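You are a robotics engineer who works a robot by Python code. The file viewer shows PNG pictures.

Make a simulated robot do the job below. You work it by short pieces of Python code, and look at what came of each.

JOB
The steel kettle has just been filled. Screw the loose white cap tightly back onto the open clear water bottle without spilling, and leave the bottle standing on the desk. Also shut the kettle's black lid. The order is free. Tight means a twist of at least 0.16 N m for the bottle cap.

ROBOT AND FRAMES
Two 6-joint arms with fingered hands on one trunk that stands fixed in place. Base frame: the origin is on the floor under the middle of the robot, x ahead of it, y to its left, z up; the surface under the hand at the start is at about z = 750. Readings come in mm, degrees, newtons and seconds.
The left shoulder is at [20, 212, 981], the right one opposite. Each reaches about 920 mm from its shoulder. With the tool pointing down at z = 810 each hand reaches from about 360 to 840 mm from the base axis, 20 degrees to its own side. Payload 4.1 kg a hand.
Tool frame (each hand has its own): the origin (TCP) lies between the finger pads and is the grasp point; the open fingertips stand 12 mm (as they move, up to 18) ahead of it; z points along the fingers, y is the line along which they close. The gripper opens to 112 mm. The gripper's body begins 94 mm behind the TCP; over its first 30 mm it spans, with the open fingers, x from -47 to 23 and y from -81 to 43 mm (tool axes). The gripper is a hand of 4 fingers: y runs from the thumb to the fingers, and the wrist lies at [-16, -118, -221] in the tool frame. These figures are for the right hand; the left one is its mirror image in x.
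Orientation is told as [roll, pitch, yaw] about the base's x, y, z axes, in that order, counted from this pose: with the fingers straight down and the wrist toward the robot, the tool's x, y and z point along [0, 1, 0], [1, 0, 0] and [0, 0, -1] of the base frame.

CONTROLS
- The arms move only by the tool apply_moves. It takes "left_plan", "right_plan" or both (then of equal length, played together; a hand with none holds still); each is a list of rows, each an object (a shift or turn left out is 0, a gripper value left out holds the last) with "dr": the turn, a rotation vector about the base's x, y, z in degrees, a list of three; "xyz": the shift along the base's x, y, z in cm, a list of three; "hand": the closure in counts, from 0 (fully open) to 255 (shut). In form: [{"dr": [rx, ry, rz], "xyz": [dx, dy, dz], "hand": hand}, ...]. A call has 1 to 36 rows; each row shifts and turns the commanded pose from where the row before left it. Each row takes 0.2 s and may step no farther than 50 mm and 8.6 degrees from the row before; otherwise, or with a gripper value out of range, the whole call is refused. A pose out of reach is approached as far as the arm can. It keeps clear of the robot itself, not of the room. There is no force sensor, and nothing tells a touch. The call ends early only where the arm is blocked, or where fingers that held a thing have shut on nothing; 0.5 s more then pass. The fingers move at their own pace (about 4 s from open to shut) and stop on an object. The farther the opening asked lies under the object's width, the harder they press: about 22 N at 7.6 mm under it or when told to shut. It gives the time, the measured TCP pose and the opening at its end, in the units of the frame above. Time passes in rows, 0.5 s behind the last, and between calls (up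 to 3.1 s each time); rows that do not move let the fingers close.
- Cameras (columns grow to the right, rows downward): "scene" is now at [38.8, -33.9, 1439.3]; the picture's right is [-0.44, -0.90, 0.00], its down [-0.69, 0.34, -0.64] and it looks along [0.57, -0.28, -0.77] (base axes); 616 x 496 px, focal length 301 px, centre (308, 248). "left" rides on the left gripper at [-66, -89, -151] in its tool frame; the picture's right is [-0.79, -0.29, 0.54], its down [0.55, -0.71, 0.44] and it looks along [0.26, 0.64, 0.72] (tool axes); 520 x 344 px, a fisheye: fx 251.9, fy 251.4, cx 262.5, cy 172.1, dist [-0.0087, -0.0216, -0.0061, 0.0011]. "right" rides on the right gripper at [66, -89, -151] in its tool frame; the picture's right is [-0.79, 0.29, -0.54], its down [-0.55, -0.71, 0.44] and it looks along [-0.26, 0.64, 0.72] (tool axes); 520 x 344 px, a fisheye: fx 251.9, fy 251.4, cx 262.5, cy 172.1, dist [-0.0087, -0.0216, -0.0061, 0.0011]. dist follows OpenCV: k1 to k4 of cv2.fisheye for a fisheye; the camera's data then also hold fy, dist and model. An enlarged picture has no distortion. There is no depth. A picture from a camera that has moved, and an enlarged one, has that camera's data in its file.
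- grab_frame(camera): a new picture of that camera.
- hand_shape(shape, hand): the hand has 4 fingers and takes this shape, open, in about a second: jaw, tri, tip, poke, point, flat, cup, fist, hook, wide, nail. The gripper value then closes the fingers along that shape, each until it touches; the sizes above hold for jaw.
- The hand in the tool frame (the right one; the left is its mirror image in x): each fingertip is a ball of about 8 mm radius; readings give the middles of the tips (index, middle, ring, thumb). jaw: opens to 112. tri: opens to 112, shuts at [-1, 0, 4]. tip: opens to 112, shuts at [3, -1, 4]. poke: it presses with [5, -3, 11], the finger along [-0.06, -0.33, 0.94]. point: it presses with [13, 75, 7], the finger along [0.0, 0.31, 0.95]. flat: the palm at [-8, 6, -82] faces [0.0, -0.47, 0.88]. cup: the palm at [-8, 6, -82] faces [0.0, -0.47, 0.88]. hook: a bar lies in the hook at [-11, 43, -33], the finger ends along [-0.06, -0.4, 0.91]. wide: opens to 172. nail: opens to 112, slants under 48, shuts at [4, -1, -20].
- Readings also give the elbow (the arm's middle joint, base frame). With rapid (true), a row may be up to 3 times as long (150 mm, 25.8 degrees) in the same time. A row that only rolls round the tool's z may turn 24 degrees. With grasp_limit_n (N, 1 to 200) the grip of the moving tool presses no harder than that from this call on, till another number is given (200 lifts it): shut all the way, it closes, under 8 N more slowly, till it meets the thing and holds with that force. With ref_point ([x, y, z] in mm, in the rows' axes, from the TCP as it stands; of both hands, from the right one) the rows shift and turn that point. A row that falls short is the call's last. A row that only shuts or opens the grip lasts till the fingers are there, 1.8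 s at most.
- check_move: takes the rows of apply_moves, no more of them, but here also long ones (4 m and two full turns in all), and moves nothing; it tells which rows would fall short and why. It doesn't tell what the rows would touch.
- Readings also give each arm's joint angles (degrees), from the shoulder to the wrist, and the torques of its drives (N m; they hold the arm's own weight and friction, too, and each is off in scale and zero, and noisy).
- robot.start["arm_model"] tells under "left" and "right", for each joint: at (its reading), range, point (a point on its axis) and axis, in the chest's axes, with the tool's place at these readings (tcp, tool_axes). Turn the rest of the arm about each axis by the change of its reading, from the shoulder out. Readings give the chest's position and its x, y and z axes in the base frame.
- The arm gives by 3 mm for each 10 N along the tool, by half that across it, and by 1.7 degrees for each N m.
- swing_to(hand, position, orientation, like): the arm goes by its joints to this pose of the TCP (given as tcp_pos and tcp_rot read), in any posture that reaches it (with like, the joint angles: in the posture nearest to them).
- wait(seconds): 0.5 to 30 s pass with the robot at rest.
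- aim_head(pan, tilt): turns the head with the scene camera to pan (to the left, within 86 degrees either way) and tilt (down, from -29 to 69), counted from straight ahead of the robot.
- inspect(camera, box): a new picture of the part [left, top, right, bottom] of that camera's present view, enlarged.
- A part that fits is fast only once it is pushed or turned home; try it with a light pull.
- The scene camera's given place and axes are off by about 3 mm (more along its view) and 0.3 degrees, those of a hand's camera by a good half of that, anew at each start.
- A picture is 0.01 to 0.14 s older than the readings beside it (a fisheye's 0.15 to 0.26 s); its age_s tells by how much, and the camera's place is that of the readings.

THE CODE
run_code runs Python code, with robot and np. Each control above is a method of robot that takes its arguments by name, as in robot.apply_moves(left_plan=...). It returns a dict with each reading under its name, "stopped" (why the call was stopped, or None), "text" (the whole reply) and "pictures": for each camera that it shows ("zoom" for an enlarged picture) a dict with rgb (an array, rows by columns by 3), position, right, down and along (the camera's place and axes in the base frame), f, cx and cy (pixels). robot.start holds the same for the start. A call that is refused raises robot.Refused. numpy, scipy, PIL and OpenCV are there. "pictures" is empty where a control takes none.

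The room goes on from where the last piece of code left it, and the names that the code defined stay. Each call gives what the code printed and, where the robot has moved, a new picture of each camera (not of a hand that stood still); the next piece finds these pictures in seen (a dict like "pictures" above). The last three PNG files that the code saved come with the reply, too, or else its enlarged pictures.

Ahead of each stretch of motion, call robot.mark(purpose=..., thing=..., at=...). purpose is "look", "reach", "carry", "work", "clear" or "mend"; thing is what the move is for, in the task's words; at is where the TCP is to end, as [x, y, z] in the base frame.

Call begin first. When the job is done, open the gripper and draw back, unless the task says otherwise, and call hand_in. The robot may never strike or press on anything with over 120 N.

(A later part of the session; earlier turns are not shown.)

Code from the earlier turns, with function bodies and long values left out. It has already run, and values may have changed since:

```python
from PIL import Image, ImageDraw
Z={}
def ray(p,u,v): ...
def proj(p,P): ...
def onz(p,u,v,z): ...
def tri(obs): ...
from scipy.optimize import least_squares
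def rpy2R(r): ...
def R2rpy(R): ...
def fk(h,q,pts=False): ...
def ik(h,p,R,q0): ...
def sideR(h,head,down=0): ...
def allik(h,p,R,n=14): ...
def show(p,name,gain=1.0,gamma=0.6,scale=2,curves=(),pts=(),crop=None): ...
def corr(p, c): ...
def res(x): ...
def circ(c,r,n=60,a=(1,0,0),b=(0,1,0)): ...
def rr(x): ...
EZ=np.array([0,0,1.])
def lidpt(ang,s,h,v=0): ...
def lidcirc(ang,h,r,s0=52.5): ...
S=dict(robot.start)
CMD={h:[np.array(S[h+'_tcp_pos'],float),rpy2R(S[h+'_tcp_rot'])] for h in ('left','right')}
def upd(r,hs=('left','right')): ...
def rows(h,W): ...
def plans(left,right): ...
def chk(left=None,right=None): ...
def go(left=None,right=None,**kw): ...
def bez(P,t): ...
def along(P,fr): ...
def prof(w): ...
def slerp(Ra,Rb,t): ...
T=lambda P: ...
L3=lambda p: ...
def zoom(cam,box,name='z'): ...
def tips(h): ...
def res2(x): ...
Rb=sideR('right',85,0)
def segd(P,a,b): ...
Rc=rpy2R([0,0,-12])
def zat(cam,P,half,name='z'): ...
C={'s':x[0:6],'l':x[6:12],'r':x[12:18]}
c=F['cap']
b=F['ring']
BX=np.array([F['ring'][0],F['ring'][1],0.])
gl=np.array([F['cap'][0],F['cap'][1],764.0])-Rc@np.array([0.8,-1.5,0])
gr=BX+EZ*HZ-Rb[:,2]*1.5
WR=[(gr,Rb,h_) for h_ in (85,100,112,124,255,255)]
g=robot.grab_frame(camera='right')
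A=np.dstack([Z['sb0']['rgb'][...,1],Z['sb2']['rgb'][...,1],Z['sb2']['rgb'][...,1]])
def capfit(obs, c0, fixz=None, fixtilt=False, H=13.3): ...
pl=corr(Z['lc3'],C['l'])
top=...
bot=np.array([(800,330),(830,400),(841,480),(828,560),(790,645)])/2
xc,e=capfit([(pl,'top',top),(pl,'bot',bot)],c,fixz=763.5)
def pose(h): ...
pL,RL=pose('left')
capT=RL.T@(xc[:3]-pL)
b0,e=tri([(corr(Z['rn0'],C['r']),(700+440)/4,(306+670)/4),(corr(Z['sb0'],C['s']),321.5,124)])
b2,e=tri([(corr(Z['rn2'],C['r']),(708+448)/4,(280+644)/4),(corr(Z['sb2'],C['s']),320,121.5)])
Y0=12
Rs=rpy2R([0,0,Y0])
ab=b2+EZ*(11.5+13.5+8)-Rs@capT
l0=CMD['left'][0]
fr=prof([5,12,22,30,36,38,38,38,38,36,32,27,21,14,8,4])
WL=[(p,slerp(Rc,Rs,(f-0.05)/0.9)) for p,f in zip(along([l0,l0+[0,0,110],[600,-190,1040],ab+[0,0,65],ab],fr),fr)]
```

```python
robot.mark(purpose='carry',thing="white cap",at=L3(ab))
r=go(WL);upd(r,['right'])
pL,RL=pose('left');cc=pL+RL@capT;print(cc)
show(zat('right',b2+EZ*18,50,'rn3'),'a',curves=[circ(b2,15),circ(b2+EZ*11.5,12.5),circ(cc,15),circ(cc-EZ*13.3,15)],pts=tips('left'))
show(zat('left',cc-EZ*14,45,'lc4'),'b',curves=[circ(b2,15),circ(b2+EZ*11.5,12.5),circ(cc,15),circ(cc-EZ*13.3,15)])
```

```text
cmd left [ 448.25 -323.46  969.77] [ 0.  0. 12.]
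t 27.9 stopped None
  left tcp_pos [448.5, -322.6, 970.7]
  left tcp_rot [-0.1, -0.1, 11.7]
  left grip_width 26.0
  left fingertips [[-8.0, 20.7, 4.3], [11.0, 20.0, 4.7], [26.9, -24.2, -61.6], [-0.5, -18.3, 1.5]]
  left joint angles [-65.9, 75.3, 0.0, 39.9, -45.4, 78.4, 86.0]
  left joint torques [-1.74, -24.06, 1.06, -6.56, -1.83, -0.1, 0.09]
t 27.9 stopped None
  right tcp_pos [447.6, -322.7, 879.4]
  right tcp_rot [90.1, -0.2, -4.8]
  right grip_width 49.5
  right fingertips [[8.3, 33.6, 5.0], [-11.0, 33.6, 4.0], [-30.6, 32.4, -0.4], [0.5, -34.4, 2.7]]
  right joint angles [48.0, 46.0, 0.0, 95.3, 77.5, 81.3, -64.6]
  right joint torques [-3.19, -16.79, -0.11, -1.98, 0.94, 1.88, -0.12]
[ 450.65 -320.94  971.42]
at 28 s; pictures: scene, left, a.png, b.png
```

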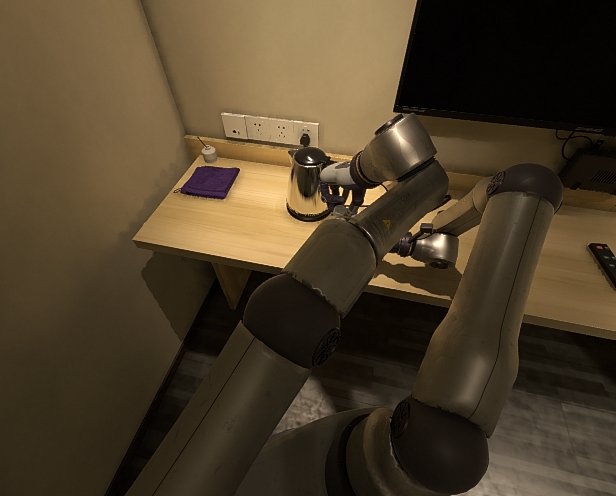

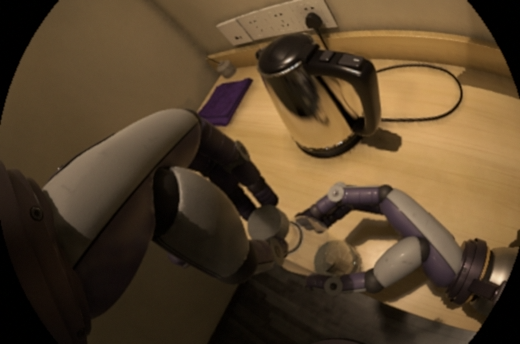

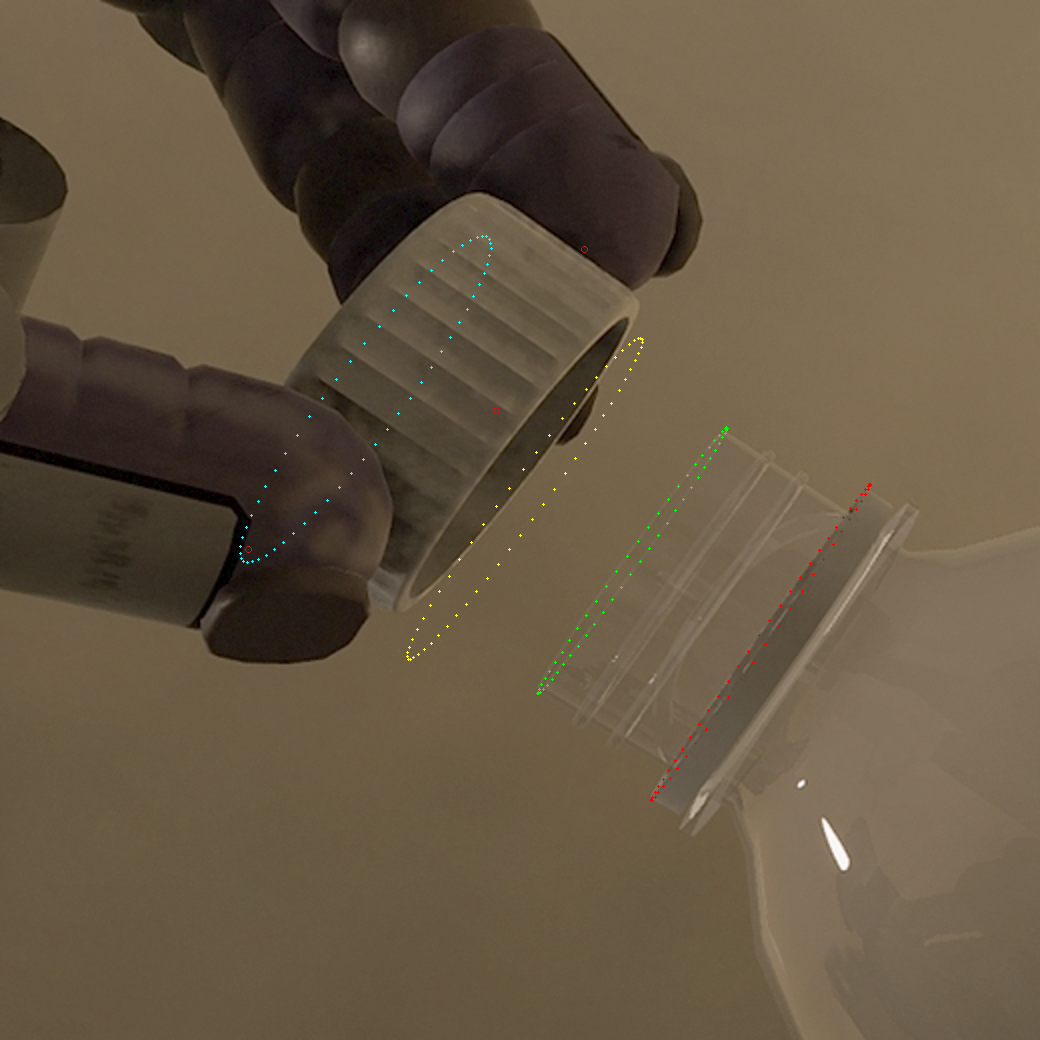

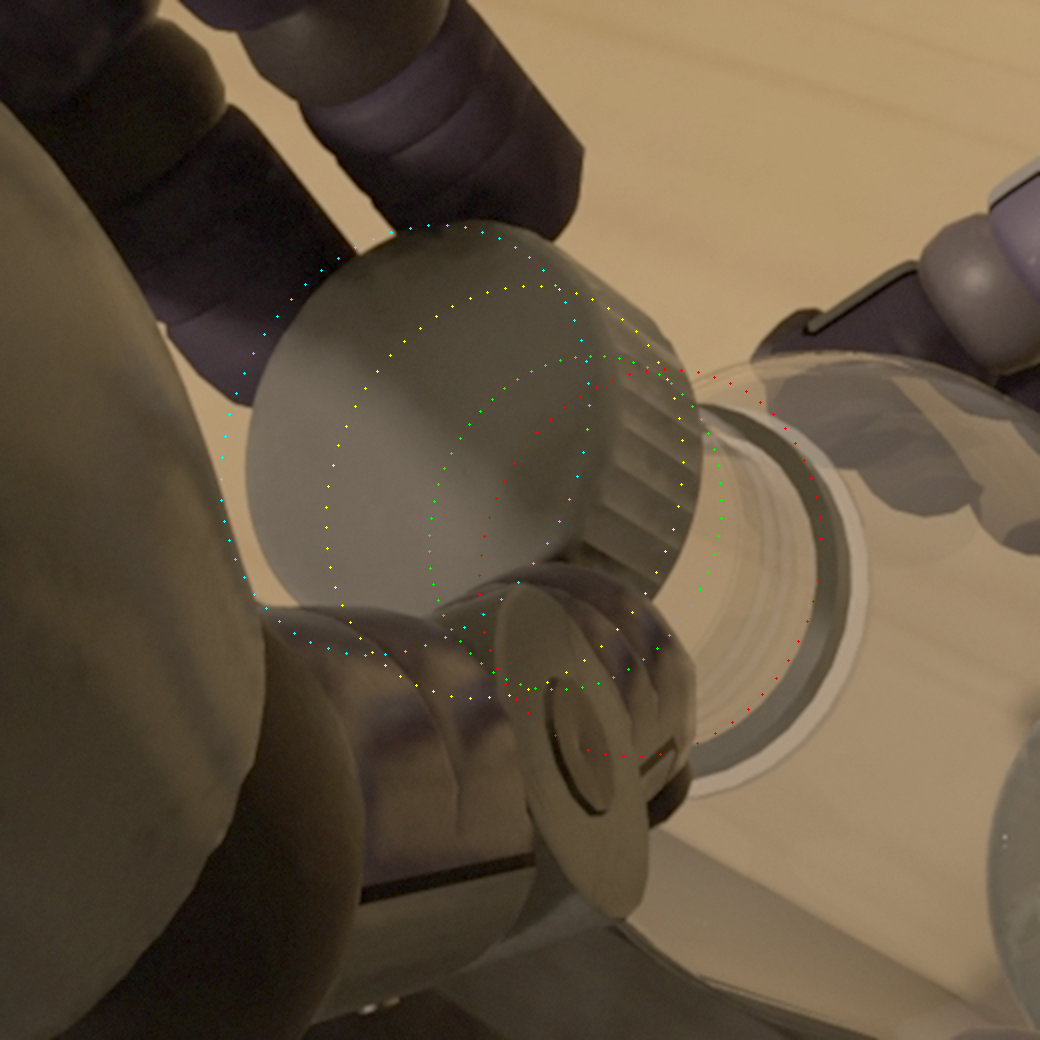

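```python
print(Z['lc4']['position'],Z['rn3']['position'])
cv=[circ(b2,15),circ(b2+EZ*11.5,12.5),circ(cc,15),circ(cc-EZ*13.3,15)]
show(zat('right',b2+EZ*18,50,'rn3'),'a',curves=cv,pts=tips('left'),gain=1.6)
show(zat('left',cc-EZ*14,45,'lc4'),'b',curves=cv,gain=1.3)
show(zat('scene',cc-EZ*14,20,'sc4'),'c',curves=cv,gain=1.3)
print(Z['lc4']['position'],Z['rn3']['position'])
```

```text
[ 375.3 -406.7 1120.6] [ 346.3 -466.6  943.5]
[ 375.3 -406.7 1120.6] [ 346.3 -466.6  943.5]
at 28 s; pictures: a.png, b.png, c.png
```

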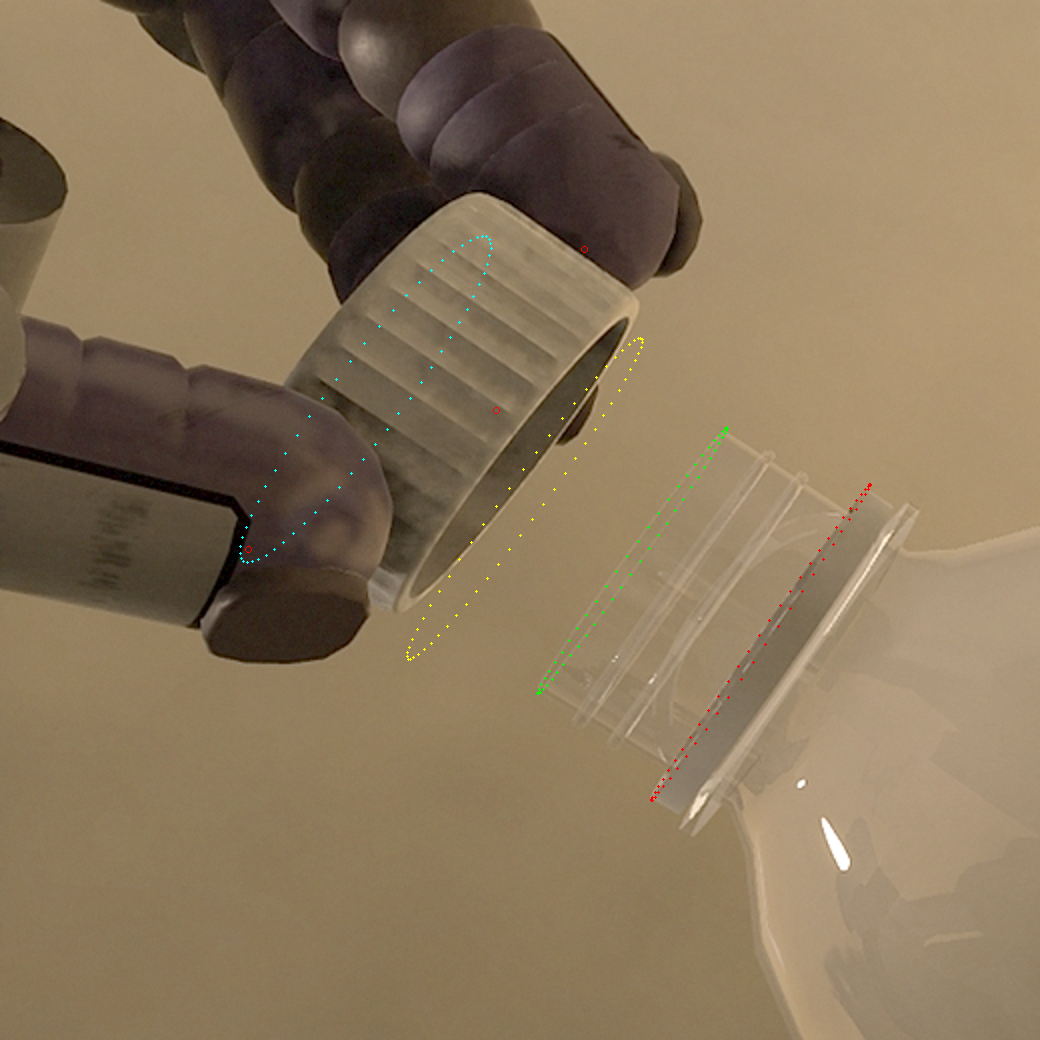

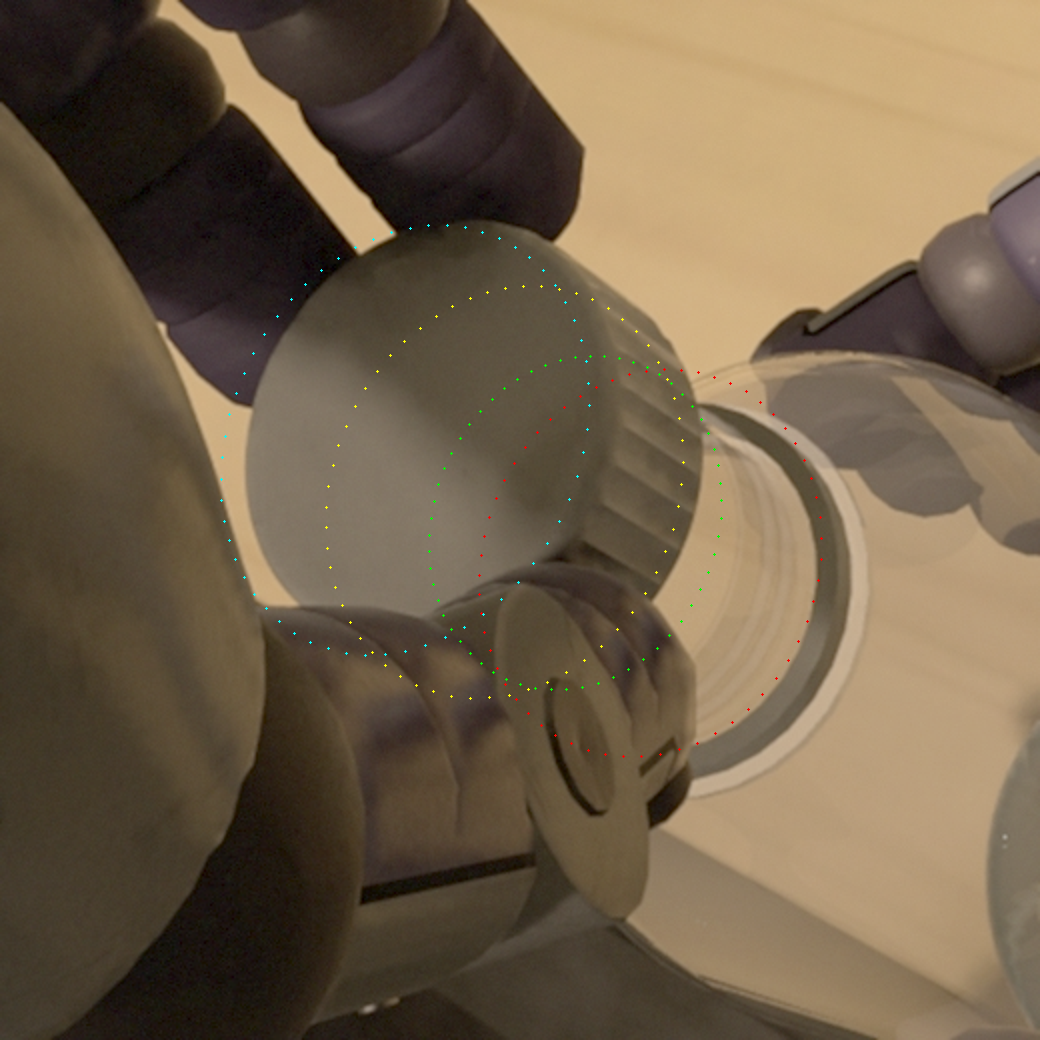

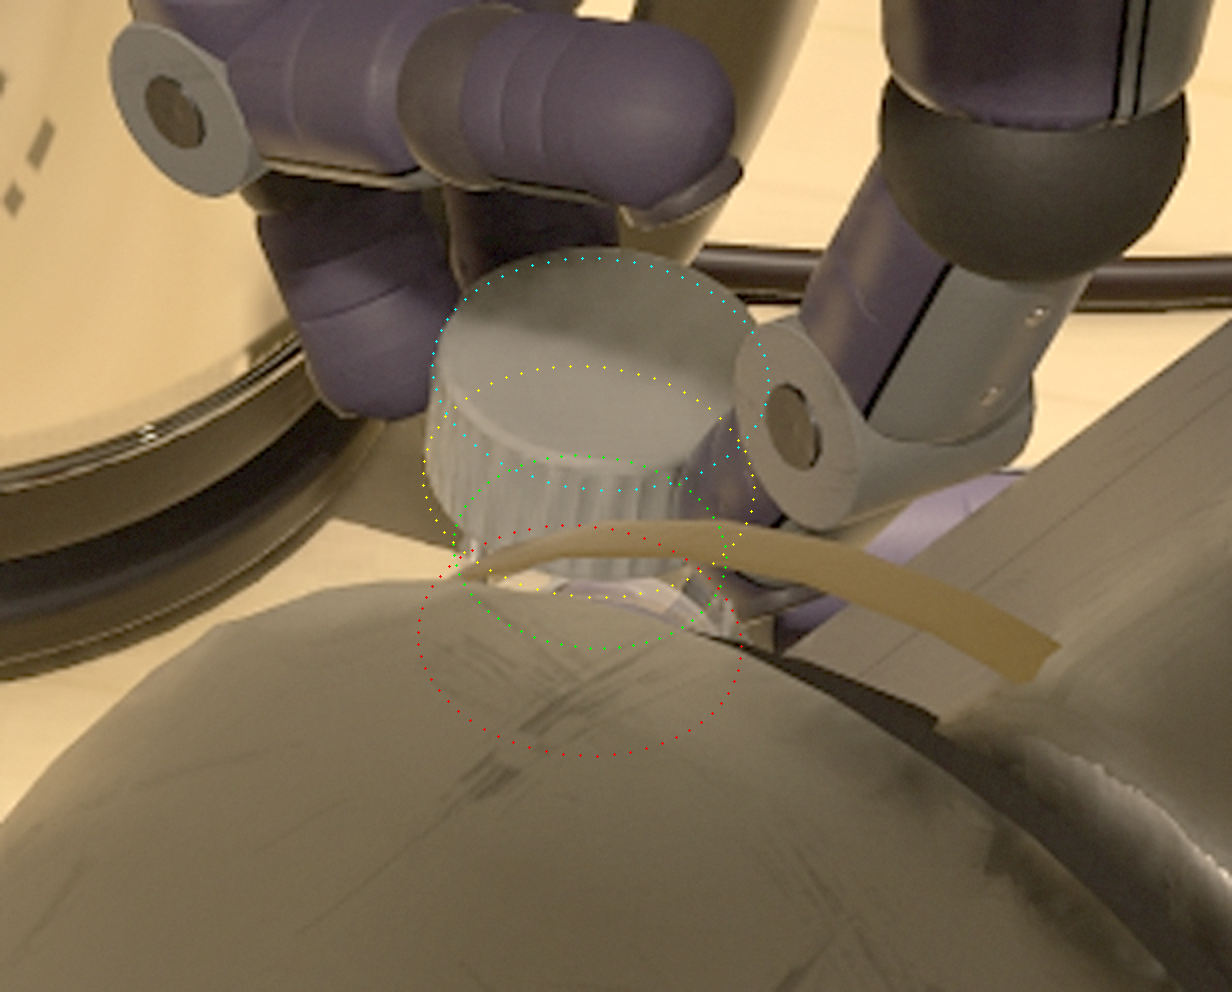

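```python
def nvec(a,b_):
    n=np.array([np.tan(np.radians(a)),np.tan(np.radians(b_)),1]);return n/np.linalg.norm(n)
def ncirc(c,n,r,N=720):
    a=np.cross([0,1,0],n);a/=np.linalg.norm(a);return circ(c,r,N,a,np.cross(n,a))
def cdist(p,curve,pts):
    uv=proj(p,curve);out=[]
    for q_ in np.array(pts,float):
        i=np.argmin(((uv-q_)**2).sum(1));t=uv[(i+1)%len(uv)]-uv[i-1];t/=np.linalg.norm(t);d=q_-uv[i]
        out.append(t[0]*d[1]-t[1]*d[0])
    return np.array(out)
def shift(p,d): q=dict(p);q['position']=p['position']+d;return q
pr,pl,ps=corr(Z['rn3'],C['r']),corr(Z['lc4'],C['l']),corr(Z['sc4'],C['s'])
O={'r_in':np.array([(627,319),(580,358),(520,428),(460,506),(420,570),(411,596),(470,541),(540,459),(600,374)])/2,
   'r_top':np.array([(290,380),(345,302),(400,245),(450,205),(478,194)])/2,
   'r_bot':np.array([(638,305),(400,610)])/2,
   'l_top':np.array([(246,470),(262,375),(320,287),(400,233),(470,220),(545,243),(600,330),(610,410),(590,500),(262,555),(295,600)])/2,
   'l_bot':np.array([(665,340),(692,390),(702,460),(690,530),(660,590)])/2,
   'l_ring':np.array([(850,580),(838,510),(800,452),(750,416),(835,665),(800,725),(750,764),(700,779)])/2,
   's_top':np.array([(437,360),(470,289),(530,256),(600,247),(680,261),(745,308),(500,442),(590,469),(660,463)])/2}
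def fr_(x):
    n=nvec(*x[3:5]);ct=x[:3];cb=ct-n*x[11];rg=x[5:8];pl2=shift(pl,x[8:11]);nb=nvec(0.6,0)
    return np.r_[cdist(pr,ncirc(cb,n,x[12]),O['r_in']),cdist(pr,ncirc(ct,n,14.8),O['r_top']),cdist(pr,ncirc(cb+0.3*n,n,15.1),O['r_bot']),
      cdist(pl2,ncirc(ct,n,14.9),O['l_top']),cdist(pl2,ncirc(cb+0.3*n,n,15.1),O['l_bot']),cdist(pl2,ncirc(rg,nb,14.8),O['l_ring']),cdist(ps,ncirc(ct,n,14.9),O['s_top'])/1.5,
      (proj(pr,rg)[0]-np.array([869+652,490+799])/4),(rg-b2)/0.4,x[8:11]/2,(x[11]-13)/0.5]
s=least_squares(fr_,np.r_[cc,0,0,b2,0,0,0,13,13.8]);X=s.x;print(X,np.abs(s.fun).max())
n=nvec(*X[3:5]);cb=X[:3]-n*X[11];print('cap bottom',cb,'ring',X[5:8])
cv=[ncirc(X[:3],n,14.9,60),ncirc(cb,n,15.1,60),circ(X[5:8],14.8)]
show(pr,'a',curves=cv,scale=1,gain=1.5);show(shift(pl,X[8:11]),'b',curves=cv,scale=1);show(ps,'c',curves=cv,scale=1)
```

```text
[ 451.92 -322.28  973.4     0.32    0.28  449.09 -322.59  937.3     0.64   -0.29    3.33   13.32   13.72] 5.537291699959062
cap bottom [ 451.85 -322.34  960.08] ring [ 449.09 -322.59  937.3 ]
at 28 s; pictures: a.png, b.png, c.png
```

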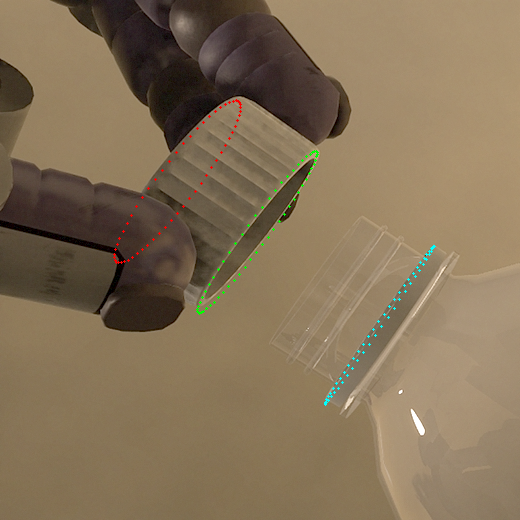

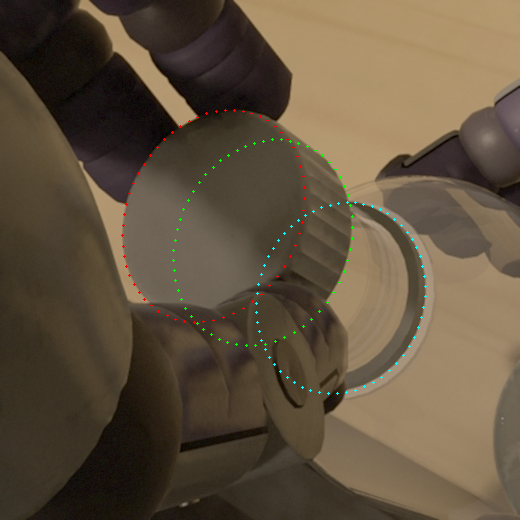

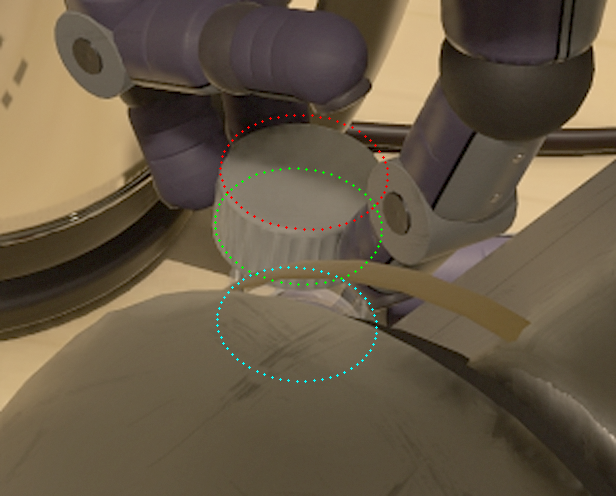

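```python
def fr_(x):
    n=nvec(*x[3:5]);ct=x[:3];cb=ct-n*x[11];rg=x[5:8];pl2=shift(pl,x[8:11]);nb=nvec(0.6,0);R_=x[16]
    return np.r_[cdist(pr,ncirc(cb,n,x[12]),O['r_in']),cdist(pr,ncirc(ct,n,R_-.3),O['r_top']),cdist(pr,ncirc(cb+0.3*n,n,R_),O['r_bot']),
      cdist(pl2,ncirc(ct,n,R_-.2),O['l_top']),cdist(pl2,ncirc(cb+0.3*n,n,R_),O['l_bot']),cdist(pl2,ncirc(rg,nb,14.8),O['l_ring']),cdist(shift(ps,x[13:16]),ncirc(ct,n,R_-.2),O['s_top'])/1.5,
      (proj(pr,rg)[0]-np.array([869+652,490+799])/4),(rg-b2)/0.4,x[8:11]/2,(x[11]-13)/0.5,x[13:16]/1.5]
s=least_squares(fr_,np.r_[X,0,0,0,15.1],diff_step=None,x_scale=1.0);X2=s.x;print(X2,s.fun.round(1))
n=nvec(*X2[3:5]);cb=X2[:3]-n*X2[11];print('cap bottom',cb,'ring',X2[5:8])
cv=[ncirc(X2[:3],n,X2[16]-.2,60),ncirc(cb,n,X2[12],60),circ(X2[5:8],14.8)]
show(pr,'a',curves=cv,scale=3,gain=1.5,crop=(100,70,470,430));show(shift(pl,X2[8:11]),'b',curves=cv,scale=1);show(shift(ps,X2[13:16]),'c',curves=cv,scale=1)
```

```text
[ 453.27 -321.9   974.15    1.08   -1.26  450.13 -322.    937.41    1.31   -0.28    4.89   13.78   13.35    1.77   -0.24    1.78   15.06] [-0.7  0.4  0.3 -0.2  0.3  0.5  0.8 -0.4 -0.2  0.8 -1.5 -0.8  0.1 -0.1 -1.   0.3 -0.9  0.4 -0.2 -0.3  0.1  1.1 -1.4 -0.1  2.4  0.5  0.3 -0.9 -0.6
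 -0.5 -0.2 -0.5 -0.3 -0.1 -0.6  1.1  0.8  1.5  0.1 -2.5  0.4 -1.  -0.4  0.1  0.9 -0.1  0.7  0.2 -1.   1.  -1.6 -0.7 -0.5 -0.2  0.7 -0.1  2.4  1.6
  1.2 -0.2  1.2]
cap bottom [ 453.01 -321.59  960.38] ring [ 450.13 -322.    937.41]
at 28 s; pictures: a.png, b.png, c.png
```

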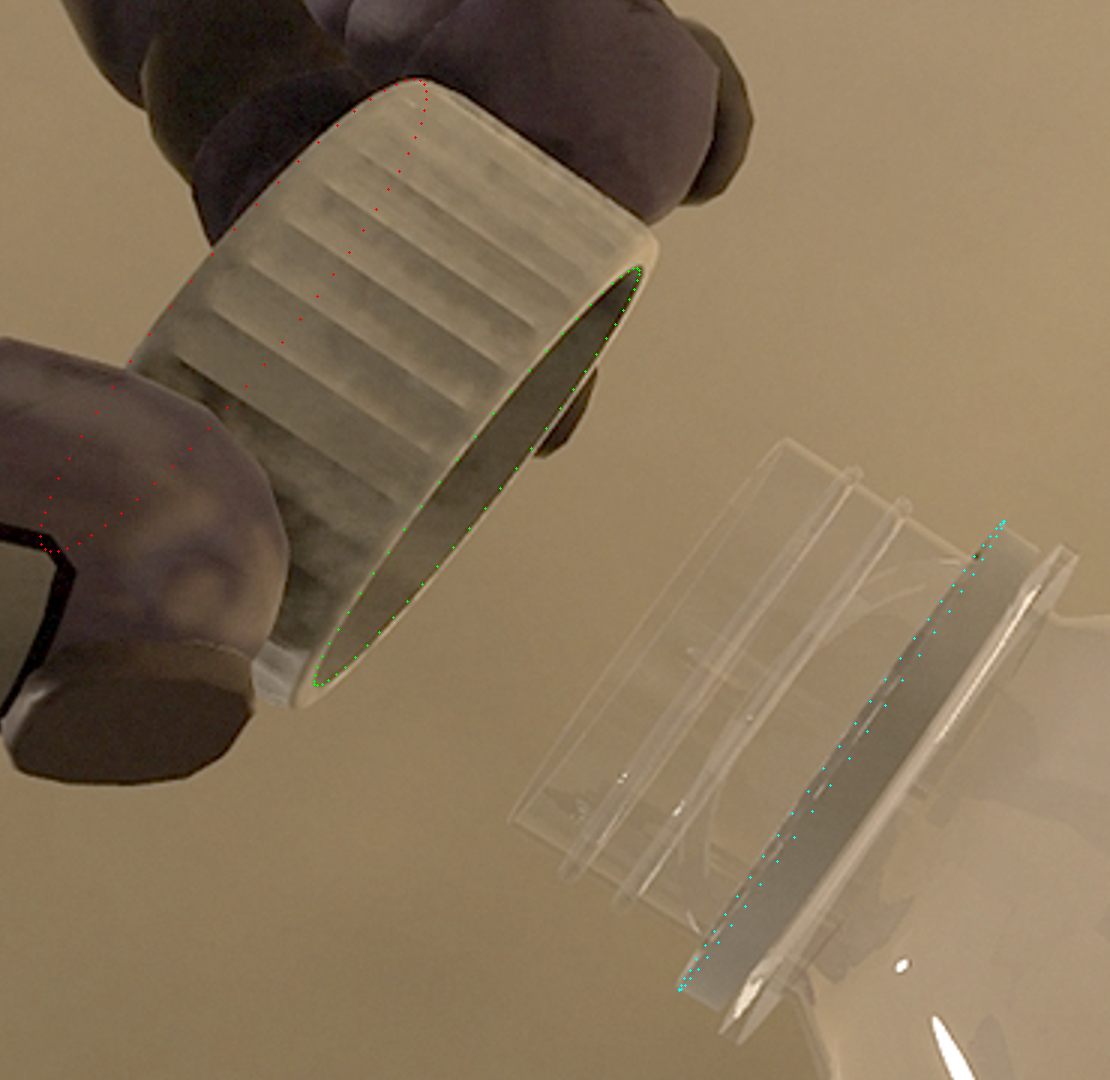

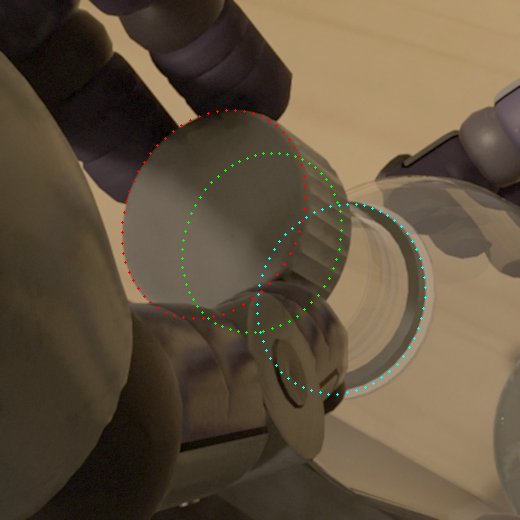

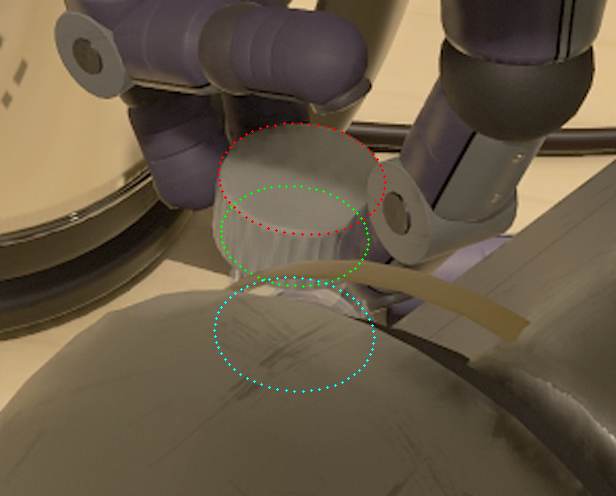

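```python
l0=CMD['left'][0]
WL=[(l0+np.array(d),Rs) for d in ([-1.8,-0.25,-3],[-2.7,-0.35,-7],[-2.7,-0.35,-10],[-2.7,-0.35,-12],[-2.7,-0.35,-13.2])]
robot.mark(purpose='carry',thing="white cap",at=L3(WL[-1][0]-EZ*6))
r=go(WL);upd(r,['right'])
RG=X2[5:8].copy()
def look(tag,sc=2):
    cv=[circ(RG,14.8,40),circ(RG+EZ*10,15.05,40)]
    show(zat('right',RG+EZ*10,45,'rn'+tag),'a',curves=cv,gain=1.6,scale=sc)
    show(zoom('left',[225,183,315,273],'ln'+tag),'b',gain=1.3,scale=sc)
look('5')
```

```text
cmd left [ 445.55 -323.81  956.57] [ 0.  0. 12.]
t 29.2 stopped None
  left tcp_pos [446.5, -324.3, 957.7]
  left tcp_rot [-0.1, -0.1, 11.7]
  left grip_width 26.0
  left fingertips [[-8.0, 20.7, 4.3], [11.0, 20.0, 4.7], [26.9, -24.2, -61.6], [-0.5, -18.3, 1.5]]
  left joint angles [-65.9, 74.4, 0.0, 44.9, -46.0, 75.6, 88.9]
  left joint torques [-2.18, -23.99, 1.12, -6.41, -1.87, -0.14, 0.1]
t 29.2 stopped None
  right tcp_pos [447.6, -322.9, 879.5]
  right tcp_rot [90.1, -0.2, -4.8]
  right grip_width 49.7
  right fingertips [[8.3, 33.6, 5.0], [-11.0, 33.6, 4.0], [-30.6, 32.4, -0.4], [0.1, -32.9, 2.7]]
  right joint angles [48.0, 46.0, 0.0, 95.3, 77.5, 81.3, -64.6]
  right joint torques [-3.27, -16.63, -0.16, -2.03, 0.75, 1.95, -0.09]
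at 29 s; pictures: scene, left, a.png, b.png
```

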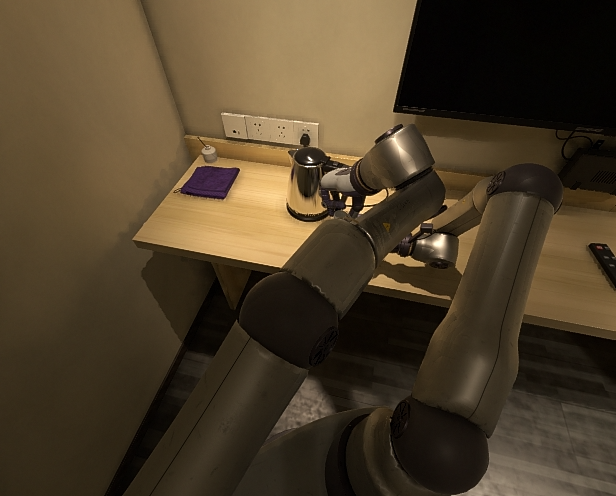

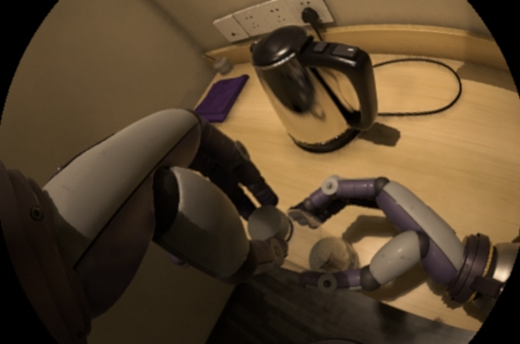

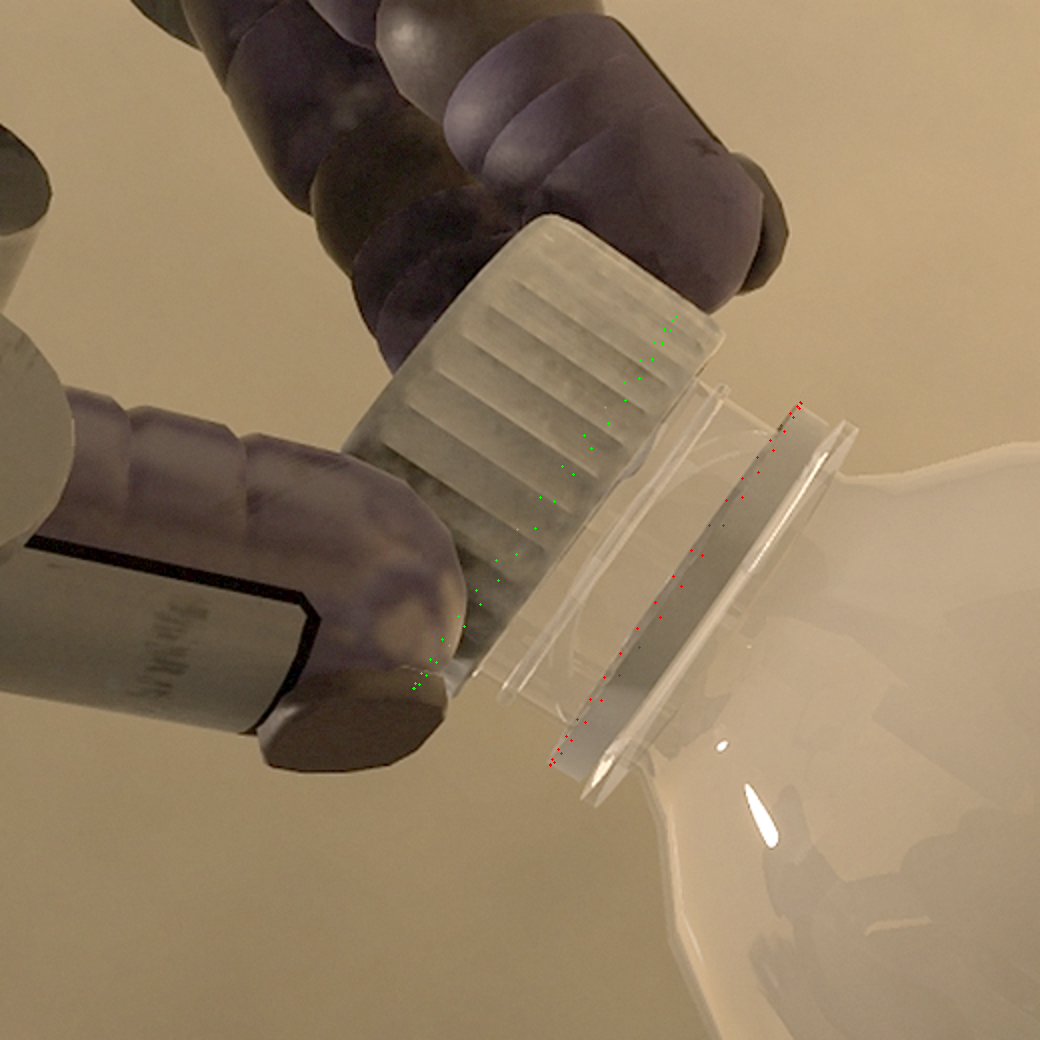

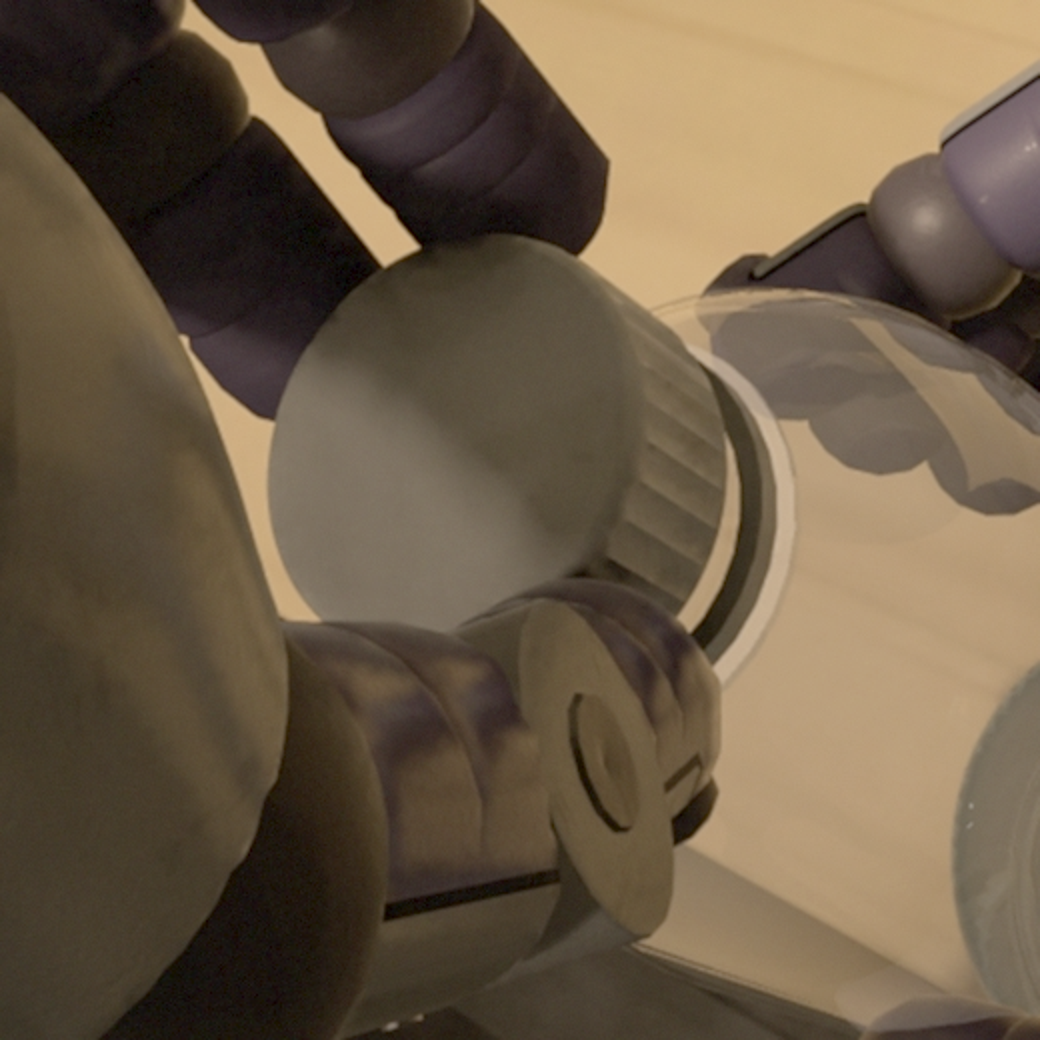

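```python
l0=CMD['left'][0]
WL=[(l0+np.array(d),Rs) for d in ([-0.5,0.35,-1.8],[-0.7,0.5,-3.4],[-0.7,0.5,-4.4],[-0.7,0.5,-4.6])]
r=go(WL);upd(r,['right'])
def look(tag,sc=2,left=True):
    cv=[circ(RG,14.8,30),circ(RG+EZ*3,15.05,30)]
    show(zoom('right',[130,128,220,218],'rn'+tag),'a',curves=cv,gain=1.6,scale=sc)
    if left: show(zoom('left',[225,183,315,273],'ln'+tag),'b',gain=1.3,scale=sc)
look('6')
```

```text
cmd left [ 444.85 -323.31  951.97] [ 0.  0. 12.]
t 30.1 stopped None
  left tcp_pos [446.3, -324.1, 953.6]
  left tcp_rot [-0.2, -0.2, 11.7]
  left grip_width 26.0
  left fingertips [[-8.0, 20.7, 4.3], [11.0, 20.0, 4.7], [26.9, -24.2, -61.6], [-0.5, -18.3, 1.5]]
  left joint angles [-65.8, 74.0, 0.0, 46.1, -46.3, 74.9, 89.7]
  left joint torques [-1.51, -20.71, 1.2, -4.97, -0.98, -0.08, 0.07]
t 30.1 stopped None
  right tcp_pos [447.6, -322.7, 879.5]
  right tcp_rot [90.1, -0.1, -4.8]
  right grip_width 49.7
  right fingertips [[8.3, 33.6, 5.0], [-11.0, 33.6, 4.0], [-30.6, 32.4, -0.4], [0.1, -32.9, 2.7]]
  right joint angles [48.0, 46.0, 0.0, 95.3, 77.5, 81.3, -64.6]
  right joint torques [-3.28, -16.5, -0.15, -1.89, 0.82, 2.04, -0.16]
at 30 s; pictures: scene, a.png, b.png
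```

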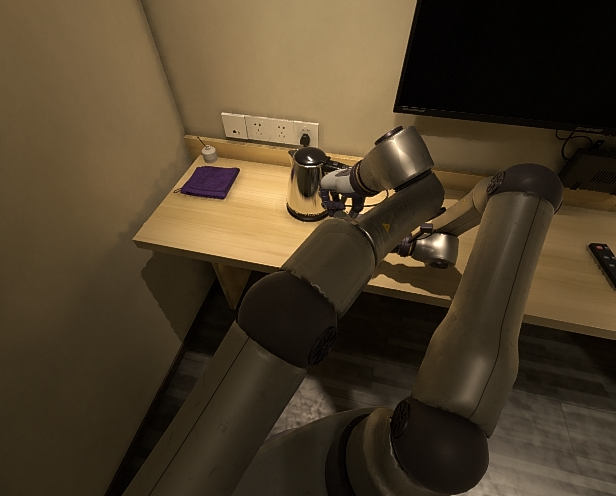

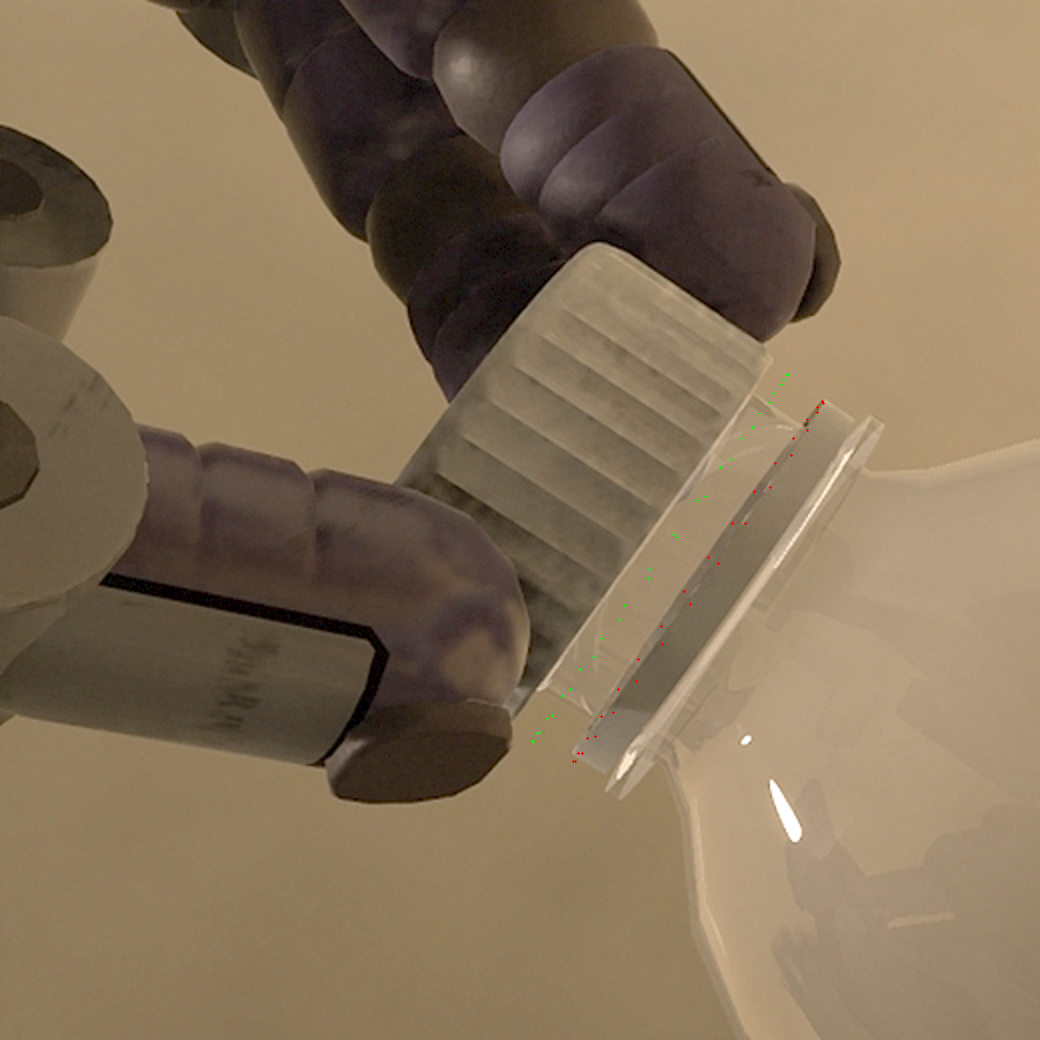

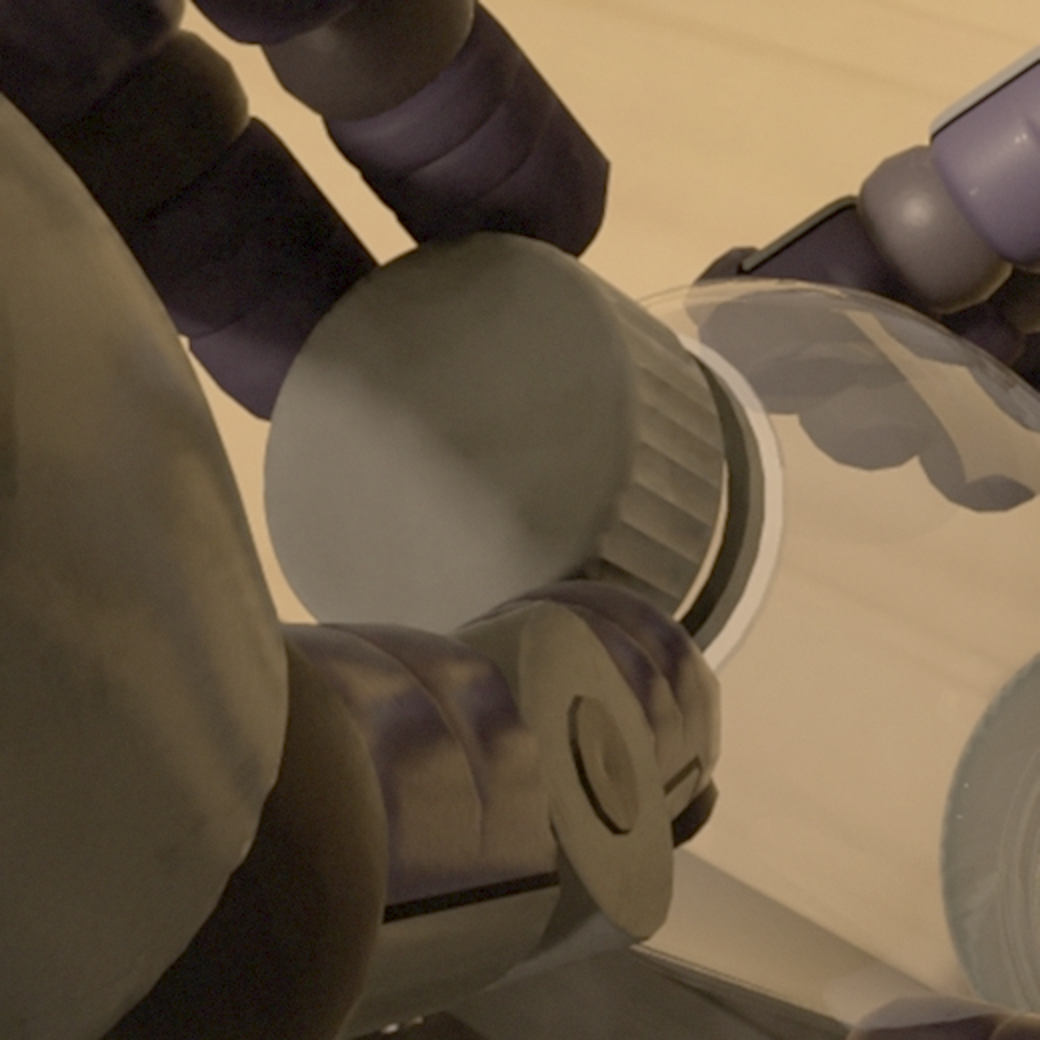

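```python
capO=np.array([0.5,2.9,0]);AX=np.array([448.3,-322.3,0])
def at(yaw,z,ax=None):
    R=rpy2R([0,0,yaw]);return ((AX if ax is None else ax)+EZ*z-R@capO,R)
ax0=(CMD['left'][0]+Rs@capO)*[1,1,0];z0=CMD['left'][0][2]
fr=prof([4,7]+[8.4]*11+[6,3])
WL=[at(12-112*f,z0-0.9*f,ax0+(AX-ax0)*min(1,3*f)) for f in fr]
robot.mark(purpose='work',thing="white cap",at=L3(WL[-1][0]))
r=go(WL);upd(r,['right'])
look('7')
show(robot.grab_frame(camera='right')['pictures']['right'],'c',scale=2)
```

```text
cmd left [ 448.31 -319.36  951.07] [   0.    0. -100.]
t 33.6 stopped None
  left tcp_pos [448.2, -319.3, 952.8]
  left tcp_rot [0.0, 0.0, -100.2]
  left grip_width 25.2
  left fingertips [[-7.2, 20.1, 3.4], [11.0, 20.0, 4.7], [28.8, -23.5, -63.7], [-1.3, -19.0, 2.9]]
  left joint angles [-49.9, 76.1, 0.0, 20.8, 15.8, 74.8, -52.2]
  left joint torques [-1.7, -19.39, 1.2, -4.72, -0.72, -0.21, -0.06]
t 33.6 stopped None
  right tcp_pos [447.7, -322.4, 879.5]
  right tcp_rot [90.1, -0.1, -4.9]
  right grip_width 49.7
  right fingertips [[8.3, 33.6, 5.0], [-11.0, 33.6, 4.0], [-30.6, 32.4, -0.4], [0.1, -32.9, 2.7]]
  right joint angles [47.9, 46.0, 0.0, 95.3, 77.5, 81.2, -64.6]
  right joint torques [-2.99, -16.6, -0.04, -1.82, 0.62, 2.18, -0.19]
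at 34 s; pictures: scene, left, a.png, b.png, c.png
```

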